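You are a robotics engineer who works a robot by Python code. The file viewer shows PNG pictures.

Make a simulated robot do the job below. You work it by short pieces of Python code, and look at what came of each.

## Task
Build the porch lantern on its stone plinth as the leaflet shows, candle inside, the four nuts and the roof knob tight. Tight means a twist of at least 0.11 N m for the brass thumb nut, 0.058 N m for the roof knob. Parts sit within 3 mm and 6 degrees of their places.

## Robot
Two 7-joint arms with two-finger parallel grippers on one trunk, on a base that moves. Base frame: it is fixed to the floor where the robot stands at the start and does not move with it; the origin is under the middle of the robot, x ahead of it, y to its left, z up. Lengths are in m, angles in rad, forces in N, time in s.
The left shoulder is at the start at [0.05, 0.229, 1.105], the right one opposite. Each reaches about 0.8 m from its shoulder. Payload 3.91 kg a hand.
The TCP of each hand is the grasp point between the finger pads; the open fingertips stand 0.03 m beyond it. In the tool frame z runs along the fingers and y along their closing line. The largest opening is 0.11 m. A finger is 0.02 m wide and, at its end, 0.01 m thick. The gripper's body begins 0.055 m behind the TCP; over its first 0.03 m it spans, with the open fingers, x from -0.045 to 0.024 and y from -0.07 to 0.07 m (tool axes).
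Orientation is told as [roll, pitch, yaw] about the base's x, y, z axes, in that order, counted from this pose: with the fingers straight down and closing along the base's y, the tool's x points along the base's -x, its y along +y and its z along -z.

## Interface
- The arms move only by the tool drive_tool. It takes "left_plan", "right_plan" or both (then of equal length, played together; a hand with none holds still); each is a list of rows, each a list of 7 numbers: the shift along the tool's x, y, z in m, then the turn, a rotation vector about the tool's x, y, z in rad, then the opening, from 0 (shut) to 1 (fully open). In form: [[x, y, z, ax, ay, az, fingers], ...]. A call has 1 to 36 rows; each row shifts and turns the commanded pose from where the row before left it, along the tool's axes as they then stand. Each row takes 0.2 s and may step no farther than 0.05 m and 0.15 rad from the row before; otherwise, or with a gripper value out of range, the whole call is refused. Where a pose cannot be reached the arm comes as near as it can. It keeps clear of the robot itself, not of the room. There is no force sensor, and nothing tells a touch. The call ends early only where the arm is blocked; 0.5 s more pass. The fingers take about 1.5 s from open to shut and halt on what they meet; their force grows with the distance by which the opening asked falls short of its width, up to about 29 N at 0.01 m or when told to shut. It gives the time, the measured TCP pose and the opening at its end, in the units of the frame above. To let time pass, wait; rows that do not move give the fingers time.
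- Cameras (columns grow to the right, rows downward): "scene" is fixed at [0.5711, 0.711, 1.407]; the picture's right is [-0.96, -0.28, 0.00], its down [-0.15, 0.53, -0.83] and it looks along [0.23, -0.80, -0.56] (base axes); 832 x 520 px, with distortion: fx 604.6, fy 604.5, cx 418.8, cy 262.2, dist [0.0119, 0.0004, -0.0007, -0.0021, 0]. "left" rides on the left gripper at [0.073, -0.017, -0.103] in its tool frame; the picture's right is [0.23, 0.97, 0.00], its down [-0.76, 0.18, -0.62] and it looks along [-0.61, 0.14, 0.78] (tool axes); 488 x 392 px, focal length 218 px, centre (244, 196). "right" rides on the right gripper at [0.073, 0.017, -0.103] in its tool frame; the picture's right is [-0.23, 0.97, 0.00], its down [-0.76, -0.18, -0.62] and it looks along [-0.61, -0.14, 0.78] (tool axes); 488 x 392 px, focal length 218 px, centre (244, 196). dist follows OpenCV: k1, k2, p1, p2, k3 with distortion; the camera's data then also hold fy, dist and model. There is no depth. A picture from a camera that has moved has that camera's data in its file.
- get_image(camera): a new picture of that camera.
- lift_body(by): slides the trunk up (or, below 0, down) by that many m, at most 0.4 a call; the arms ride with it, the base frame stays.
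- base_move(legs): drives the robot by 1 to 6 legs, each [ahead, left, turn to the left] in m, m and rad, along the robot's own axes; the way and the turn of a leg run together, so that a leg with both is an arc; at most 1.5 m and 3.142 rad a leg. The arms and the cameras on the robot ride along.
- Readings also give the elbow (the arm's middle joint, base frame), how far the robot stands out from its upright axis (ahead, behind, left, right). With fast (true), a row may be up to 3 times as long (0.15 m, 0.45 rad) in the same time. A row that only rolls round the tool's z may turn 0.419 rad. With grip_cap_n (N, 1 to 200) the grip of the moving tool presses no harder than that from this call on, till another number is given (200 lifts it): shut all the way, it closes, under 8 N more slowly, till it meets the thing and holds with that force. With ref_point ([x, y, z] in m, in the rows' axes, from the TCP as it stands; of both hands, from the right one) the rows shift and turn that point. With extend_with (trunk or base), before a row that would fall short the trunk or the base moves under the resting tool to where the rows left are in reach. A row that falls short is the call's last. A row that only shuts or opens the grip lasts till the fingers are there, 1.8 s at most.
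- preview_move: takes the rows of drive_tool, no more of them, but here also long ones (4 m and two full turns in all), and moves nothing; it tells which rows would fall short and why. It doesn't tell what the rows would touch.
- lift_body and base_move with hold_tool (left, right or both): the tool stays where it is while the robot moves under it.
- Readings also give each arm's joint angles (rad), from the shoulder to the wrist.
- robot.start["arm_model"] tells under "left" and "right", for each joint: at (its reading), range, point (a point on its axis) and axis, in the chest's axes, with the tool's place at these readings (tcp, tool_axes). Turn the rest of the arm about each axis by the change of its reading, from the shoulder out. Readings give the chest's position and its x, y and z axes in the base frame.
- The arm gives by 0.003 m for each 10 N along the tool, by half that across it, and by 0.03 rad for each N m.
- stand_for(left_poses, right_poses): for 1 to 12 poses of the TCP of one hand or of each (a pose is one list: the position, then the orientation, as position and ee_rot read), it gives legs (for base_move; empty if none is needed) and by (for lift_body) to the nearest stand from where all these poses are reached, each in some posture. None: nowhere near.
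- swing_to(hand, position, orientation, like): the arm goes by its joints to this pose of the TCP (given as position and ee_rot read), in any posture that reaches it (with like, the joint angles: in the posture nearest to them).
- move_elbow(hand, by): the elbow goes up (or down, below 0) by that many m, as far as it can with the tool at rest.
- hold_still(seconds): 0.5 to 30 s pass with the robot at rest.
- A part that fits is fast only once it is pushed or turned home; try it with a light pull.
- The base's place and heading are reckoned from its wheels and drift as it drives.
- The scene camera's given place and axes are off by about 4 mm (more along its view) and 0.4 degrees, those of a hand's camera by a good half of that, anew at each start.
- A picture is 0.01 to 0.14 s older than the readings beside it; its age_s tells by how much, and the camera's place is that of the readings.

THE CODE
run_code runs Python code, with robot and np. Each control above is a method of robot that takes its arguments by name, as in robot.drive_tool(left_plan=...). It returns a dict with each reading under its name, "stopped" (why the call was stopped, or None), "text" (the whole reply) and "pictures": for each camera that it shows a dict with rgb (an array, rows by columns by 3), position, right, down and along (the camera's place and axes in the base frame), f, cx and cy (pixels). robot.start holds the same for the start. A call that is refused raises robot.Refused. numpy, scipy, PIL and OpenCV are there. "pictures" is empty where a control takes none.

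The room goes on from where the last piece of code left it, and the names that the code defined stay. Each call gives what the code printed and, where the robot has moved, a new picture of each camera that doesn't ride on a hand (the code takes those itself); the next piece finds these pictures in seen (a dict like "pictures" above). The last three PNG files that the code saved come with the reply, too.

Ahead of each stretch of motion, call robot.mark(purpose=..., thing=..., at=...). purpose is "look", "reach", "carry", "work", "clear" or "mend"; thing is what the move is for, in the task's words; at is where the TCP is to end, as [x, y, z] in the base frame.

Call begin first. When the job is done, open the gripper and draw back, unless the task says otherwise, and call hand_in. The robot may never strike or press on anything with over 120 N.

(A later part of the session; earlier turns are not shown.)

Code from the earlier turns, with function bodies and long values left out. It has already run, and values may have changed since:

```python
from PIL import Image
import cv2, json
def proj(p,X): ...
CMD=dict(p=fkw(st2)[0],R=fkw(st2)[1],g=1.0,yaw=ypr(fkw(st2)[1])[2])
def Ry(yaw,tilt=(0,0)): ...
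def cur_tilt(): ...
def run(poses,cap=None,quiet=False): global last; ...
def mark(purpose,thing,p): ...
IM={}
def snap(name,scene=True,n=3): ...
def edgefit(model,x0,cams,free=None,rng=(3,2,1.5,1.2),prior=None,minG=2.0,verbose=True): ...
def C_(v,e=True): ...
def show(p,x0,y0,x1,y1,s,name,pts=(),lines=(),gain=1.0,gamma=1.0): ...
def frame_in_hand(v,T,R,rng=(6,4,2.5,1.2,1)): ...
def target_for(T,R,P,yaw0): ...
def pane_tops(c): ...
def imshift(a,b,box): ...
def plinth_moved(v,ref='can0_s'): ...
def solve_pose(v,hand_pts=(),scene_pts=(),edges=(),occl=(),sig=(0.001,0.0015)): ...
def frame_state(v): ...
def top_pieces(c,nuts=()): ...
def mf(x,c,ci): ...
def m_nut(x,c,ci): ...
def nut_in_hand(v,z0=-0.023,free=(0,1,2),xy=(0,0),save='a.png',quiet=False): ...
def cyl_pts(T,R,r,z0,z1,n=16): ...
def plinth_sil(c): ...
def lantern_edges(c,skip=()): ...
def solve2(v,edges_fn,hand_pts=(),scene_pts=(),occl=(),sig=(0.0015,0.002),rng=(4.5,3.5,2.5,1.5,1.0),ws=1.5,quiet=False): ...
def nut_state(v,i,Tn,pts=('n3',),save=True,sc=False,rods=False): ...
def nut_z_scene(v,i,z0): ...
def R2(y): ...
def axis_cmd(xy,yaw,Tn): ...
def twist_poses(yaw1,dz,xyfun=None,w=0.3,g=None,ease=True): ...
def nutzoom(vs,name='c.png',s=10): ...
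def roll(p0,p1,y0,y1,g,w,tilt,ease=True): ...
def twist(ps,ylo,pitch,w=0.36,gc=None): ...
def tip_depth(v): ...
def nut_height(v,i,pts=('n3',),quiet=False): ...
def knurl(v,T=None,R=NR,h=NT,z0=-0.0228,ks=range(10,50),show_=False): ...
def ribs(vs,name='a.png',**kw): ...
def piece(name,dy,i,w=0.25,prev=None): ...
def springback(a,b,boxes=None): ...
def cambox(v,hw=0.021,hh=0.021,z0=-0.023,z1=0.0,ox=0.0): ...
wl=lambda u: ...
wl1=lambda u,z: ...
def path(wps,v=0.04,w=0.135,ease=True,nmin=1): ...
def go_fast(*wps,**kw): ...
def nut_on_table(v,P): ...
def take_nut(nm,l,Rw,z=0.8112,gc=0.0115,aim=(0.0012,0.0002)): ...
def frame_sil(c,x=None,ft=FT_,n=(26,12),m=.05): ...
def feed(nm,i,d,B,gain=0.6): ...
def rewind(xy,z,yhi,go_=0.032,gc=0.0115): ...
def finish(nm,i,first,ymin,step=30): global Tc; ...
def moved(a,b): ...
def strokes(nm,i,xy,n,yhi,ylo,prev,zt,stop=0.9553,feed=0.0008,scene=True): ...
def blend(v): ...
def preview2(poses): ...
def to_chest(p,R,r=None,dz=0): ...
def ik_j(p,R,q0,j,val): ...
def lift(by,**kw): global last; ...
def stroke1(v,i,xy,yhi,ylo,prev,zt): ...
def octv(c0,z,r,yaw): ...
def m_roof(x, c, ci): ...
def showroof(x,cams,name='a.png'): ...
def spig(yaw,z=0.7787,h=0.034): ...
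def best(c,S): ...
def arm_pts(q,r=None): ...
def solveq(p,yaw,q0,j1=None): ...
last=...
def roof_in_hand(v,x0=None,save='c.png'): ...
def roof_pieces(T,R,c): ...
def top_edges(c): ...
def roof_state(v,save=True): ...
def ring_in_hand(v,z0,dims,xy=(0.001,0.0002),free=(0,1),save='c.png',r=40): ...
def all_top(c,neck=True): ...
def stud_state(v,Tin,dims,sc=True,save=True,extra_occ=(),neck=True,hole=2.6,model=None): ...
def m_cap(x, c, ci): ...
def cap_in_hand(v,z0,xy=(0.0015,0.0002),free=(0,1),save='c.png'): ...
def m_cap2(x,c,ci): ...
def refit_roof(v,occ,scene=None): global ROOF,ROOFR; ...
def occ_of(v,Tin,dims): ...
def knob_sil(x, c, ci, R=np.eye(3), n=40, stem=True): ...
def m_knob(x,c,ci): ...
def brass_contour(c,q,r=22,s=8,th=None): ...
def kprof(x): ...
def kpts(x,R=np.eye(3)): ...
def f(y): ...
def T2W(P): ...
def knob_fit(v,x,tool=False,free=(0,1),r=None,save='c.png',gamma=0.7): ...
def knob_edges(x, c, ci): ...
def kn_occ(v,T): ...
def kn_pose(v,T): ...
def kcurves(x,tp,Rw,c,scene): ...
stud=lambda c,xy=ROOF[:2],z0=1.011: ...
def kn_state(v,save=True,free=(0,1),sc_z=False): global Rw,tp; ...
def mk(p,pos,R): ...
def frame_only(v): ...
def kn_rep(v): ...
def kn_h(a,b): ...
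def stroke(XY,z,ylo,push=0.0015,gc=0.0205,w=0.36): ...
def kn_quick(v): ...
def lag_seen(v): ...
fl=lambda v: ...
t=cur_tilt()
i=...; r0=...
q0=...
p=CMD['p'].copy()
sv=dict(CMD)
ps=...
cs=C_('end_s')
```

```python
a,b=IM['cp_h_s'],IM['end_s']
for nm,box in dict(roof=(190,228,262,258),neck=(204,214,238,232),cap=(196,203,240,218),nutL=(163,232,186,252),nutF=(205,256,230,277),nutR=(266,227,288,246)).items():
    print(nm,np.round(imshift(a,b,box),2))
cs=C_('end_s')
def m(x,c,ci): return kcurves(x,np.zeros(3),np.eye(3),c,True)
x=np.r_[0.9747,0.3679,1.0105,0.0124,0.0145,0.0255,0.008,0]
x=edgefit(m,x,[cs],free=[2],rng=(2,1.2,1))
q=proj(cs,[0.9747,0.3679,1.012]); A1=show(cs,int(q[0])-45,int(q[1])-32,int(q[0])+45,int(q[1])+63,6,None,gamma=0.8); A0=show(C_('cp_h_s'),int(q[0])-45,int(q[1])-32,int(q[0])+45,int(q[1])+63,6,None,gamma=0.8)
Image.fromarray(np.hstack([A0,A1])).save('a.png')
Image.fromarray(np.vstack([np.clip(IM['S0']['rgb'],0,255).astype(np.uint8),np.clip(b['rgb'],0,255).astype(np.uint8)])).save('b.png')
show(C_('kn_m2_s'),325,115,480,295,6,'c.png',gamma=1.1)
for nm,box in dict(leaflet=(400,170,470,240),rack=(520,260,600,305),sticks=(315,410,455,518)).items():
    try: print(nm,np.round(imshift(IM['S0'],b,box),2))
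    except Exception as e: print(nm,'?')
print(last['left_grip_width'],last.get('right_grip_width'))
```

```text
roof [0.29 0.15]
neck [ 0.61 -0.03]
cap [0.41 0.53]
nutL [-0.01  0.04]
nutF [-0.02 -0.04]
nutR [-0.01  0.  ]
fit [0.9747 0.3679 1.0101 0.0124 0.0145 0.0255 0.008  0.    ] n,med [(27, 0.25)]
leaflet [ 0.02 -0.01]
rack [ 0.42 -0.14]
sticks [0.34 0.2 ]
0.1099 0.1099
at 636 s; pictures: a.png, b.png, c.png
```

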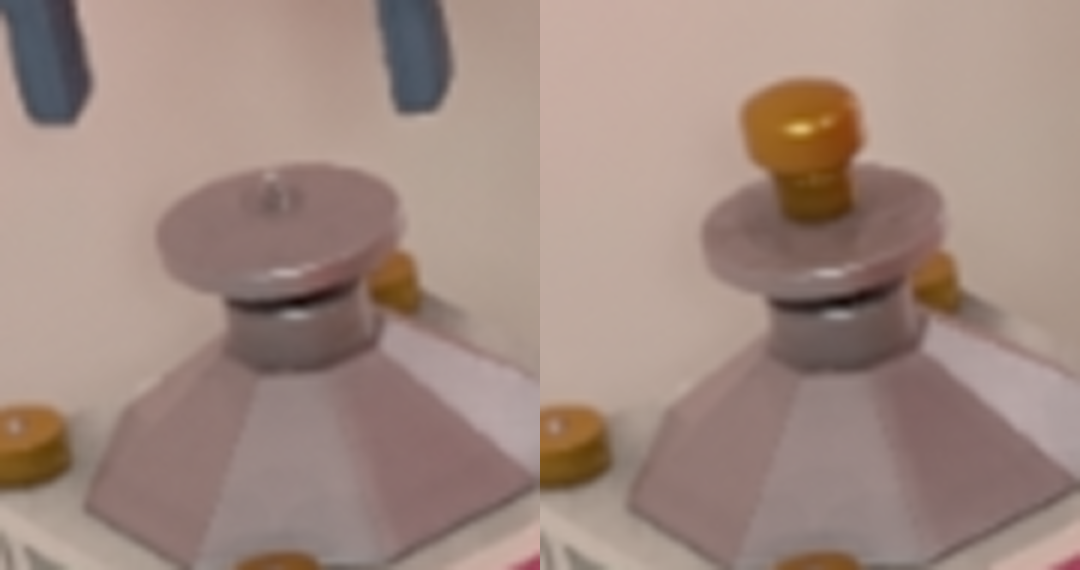

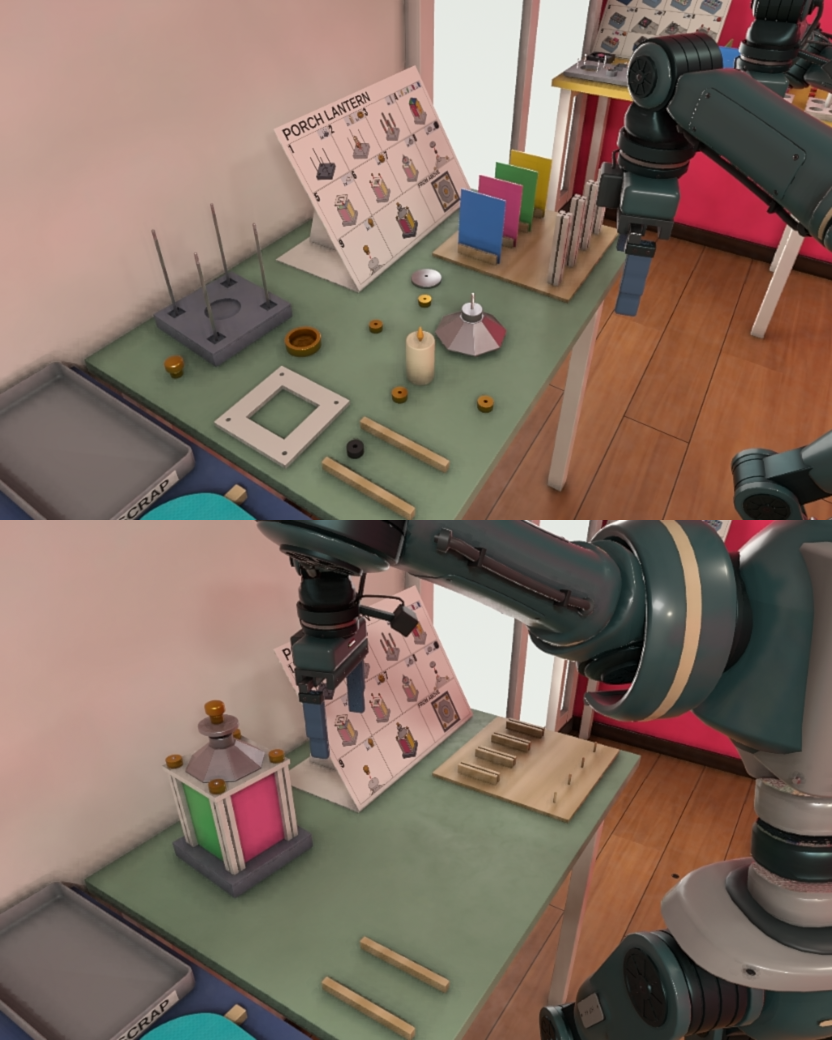

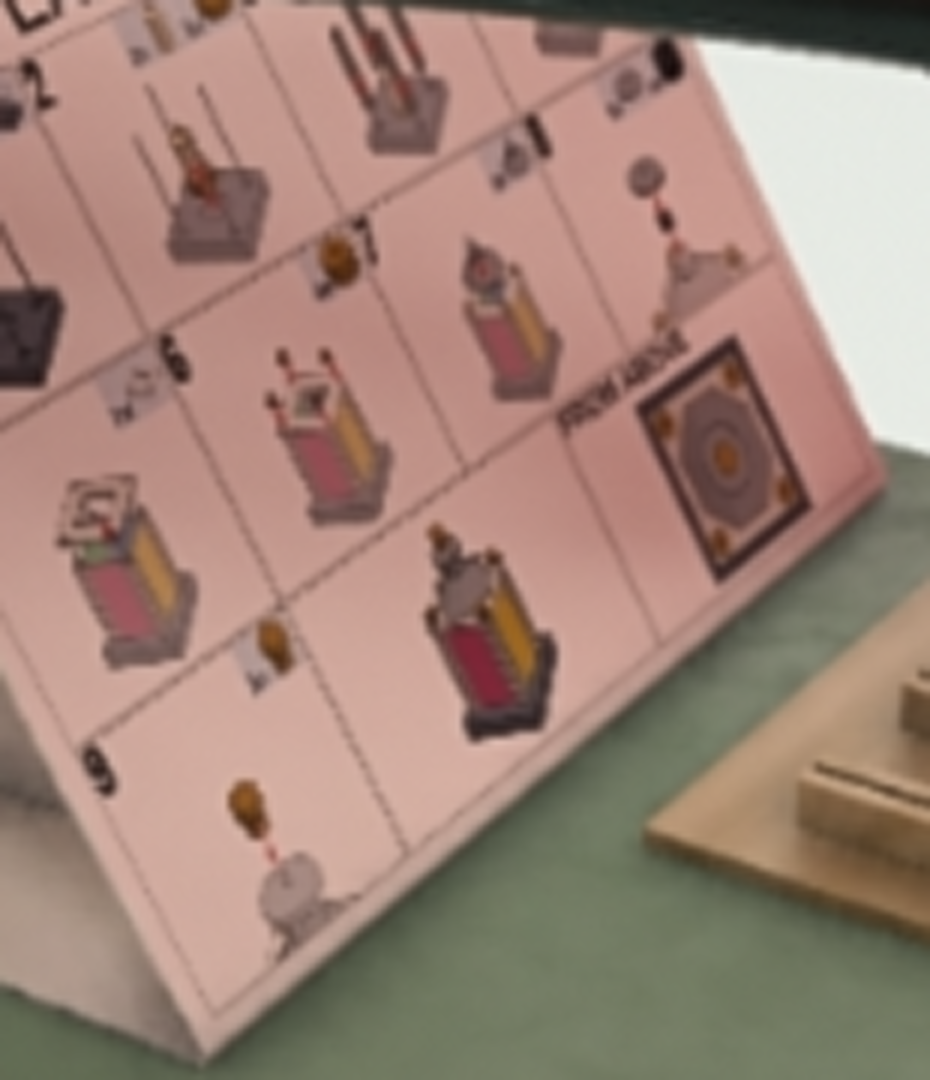

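Request:
hand_in()

```text
Handed in.
```

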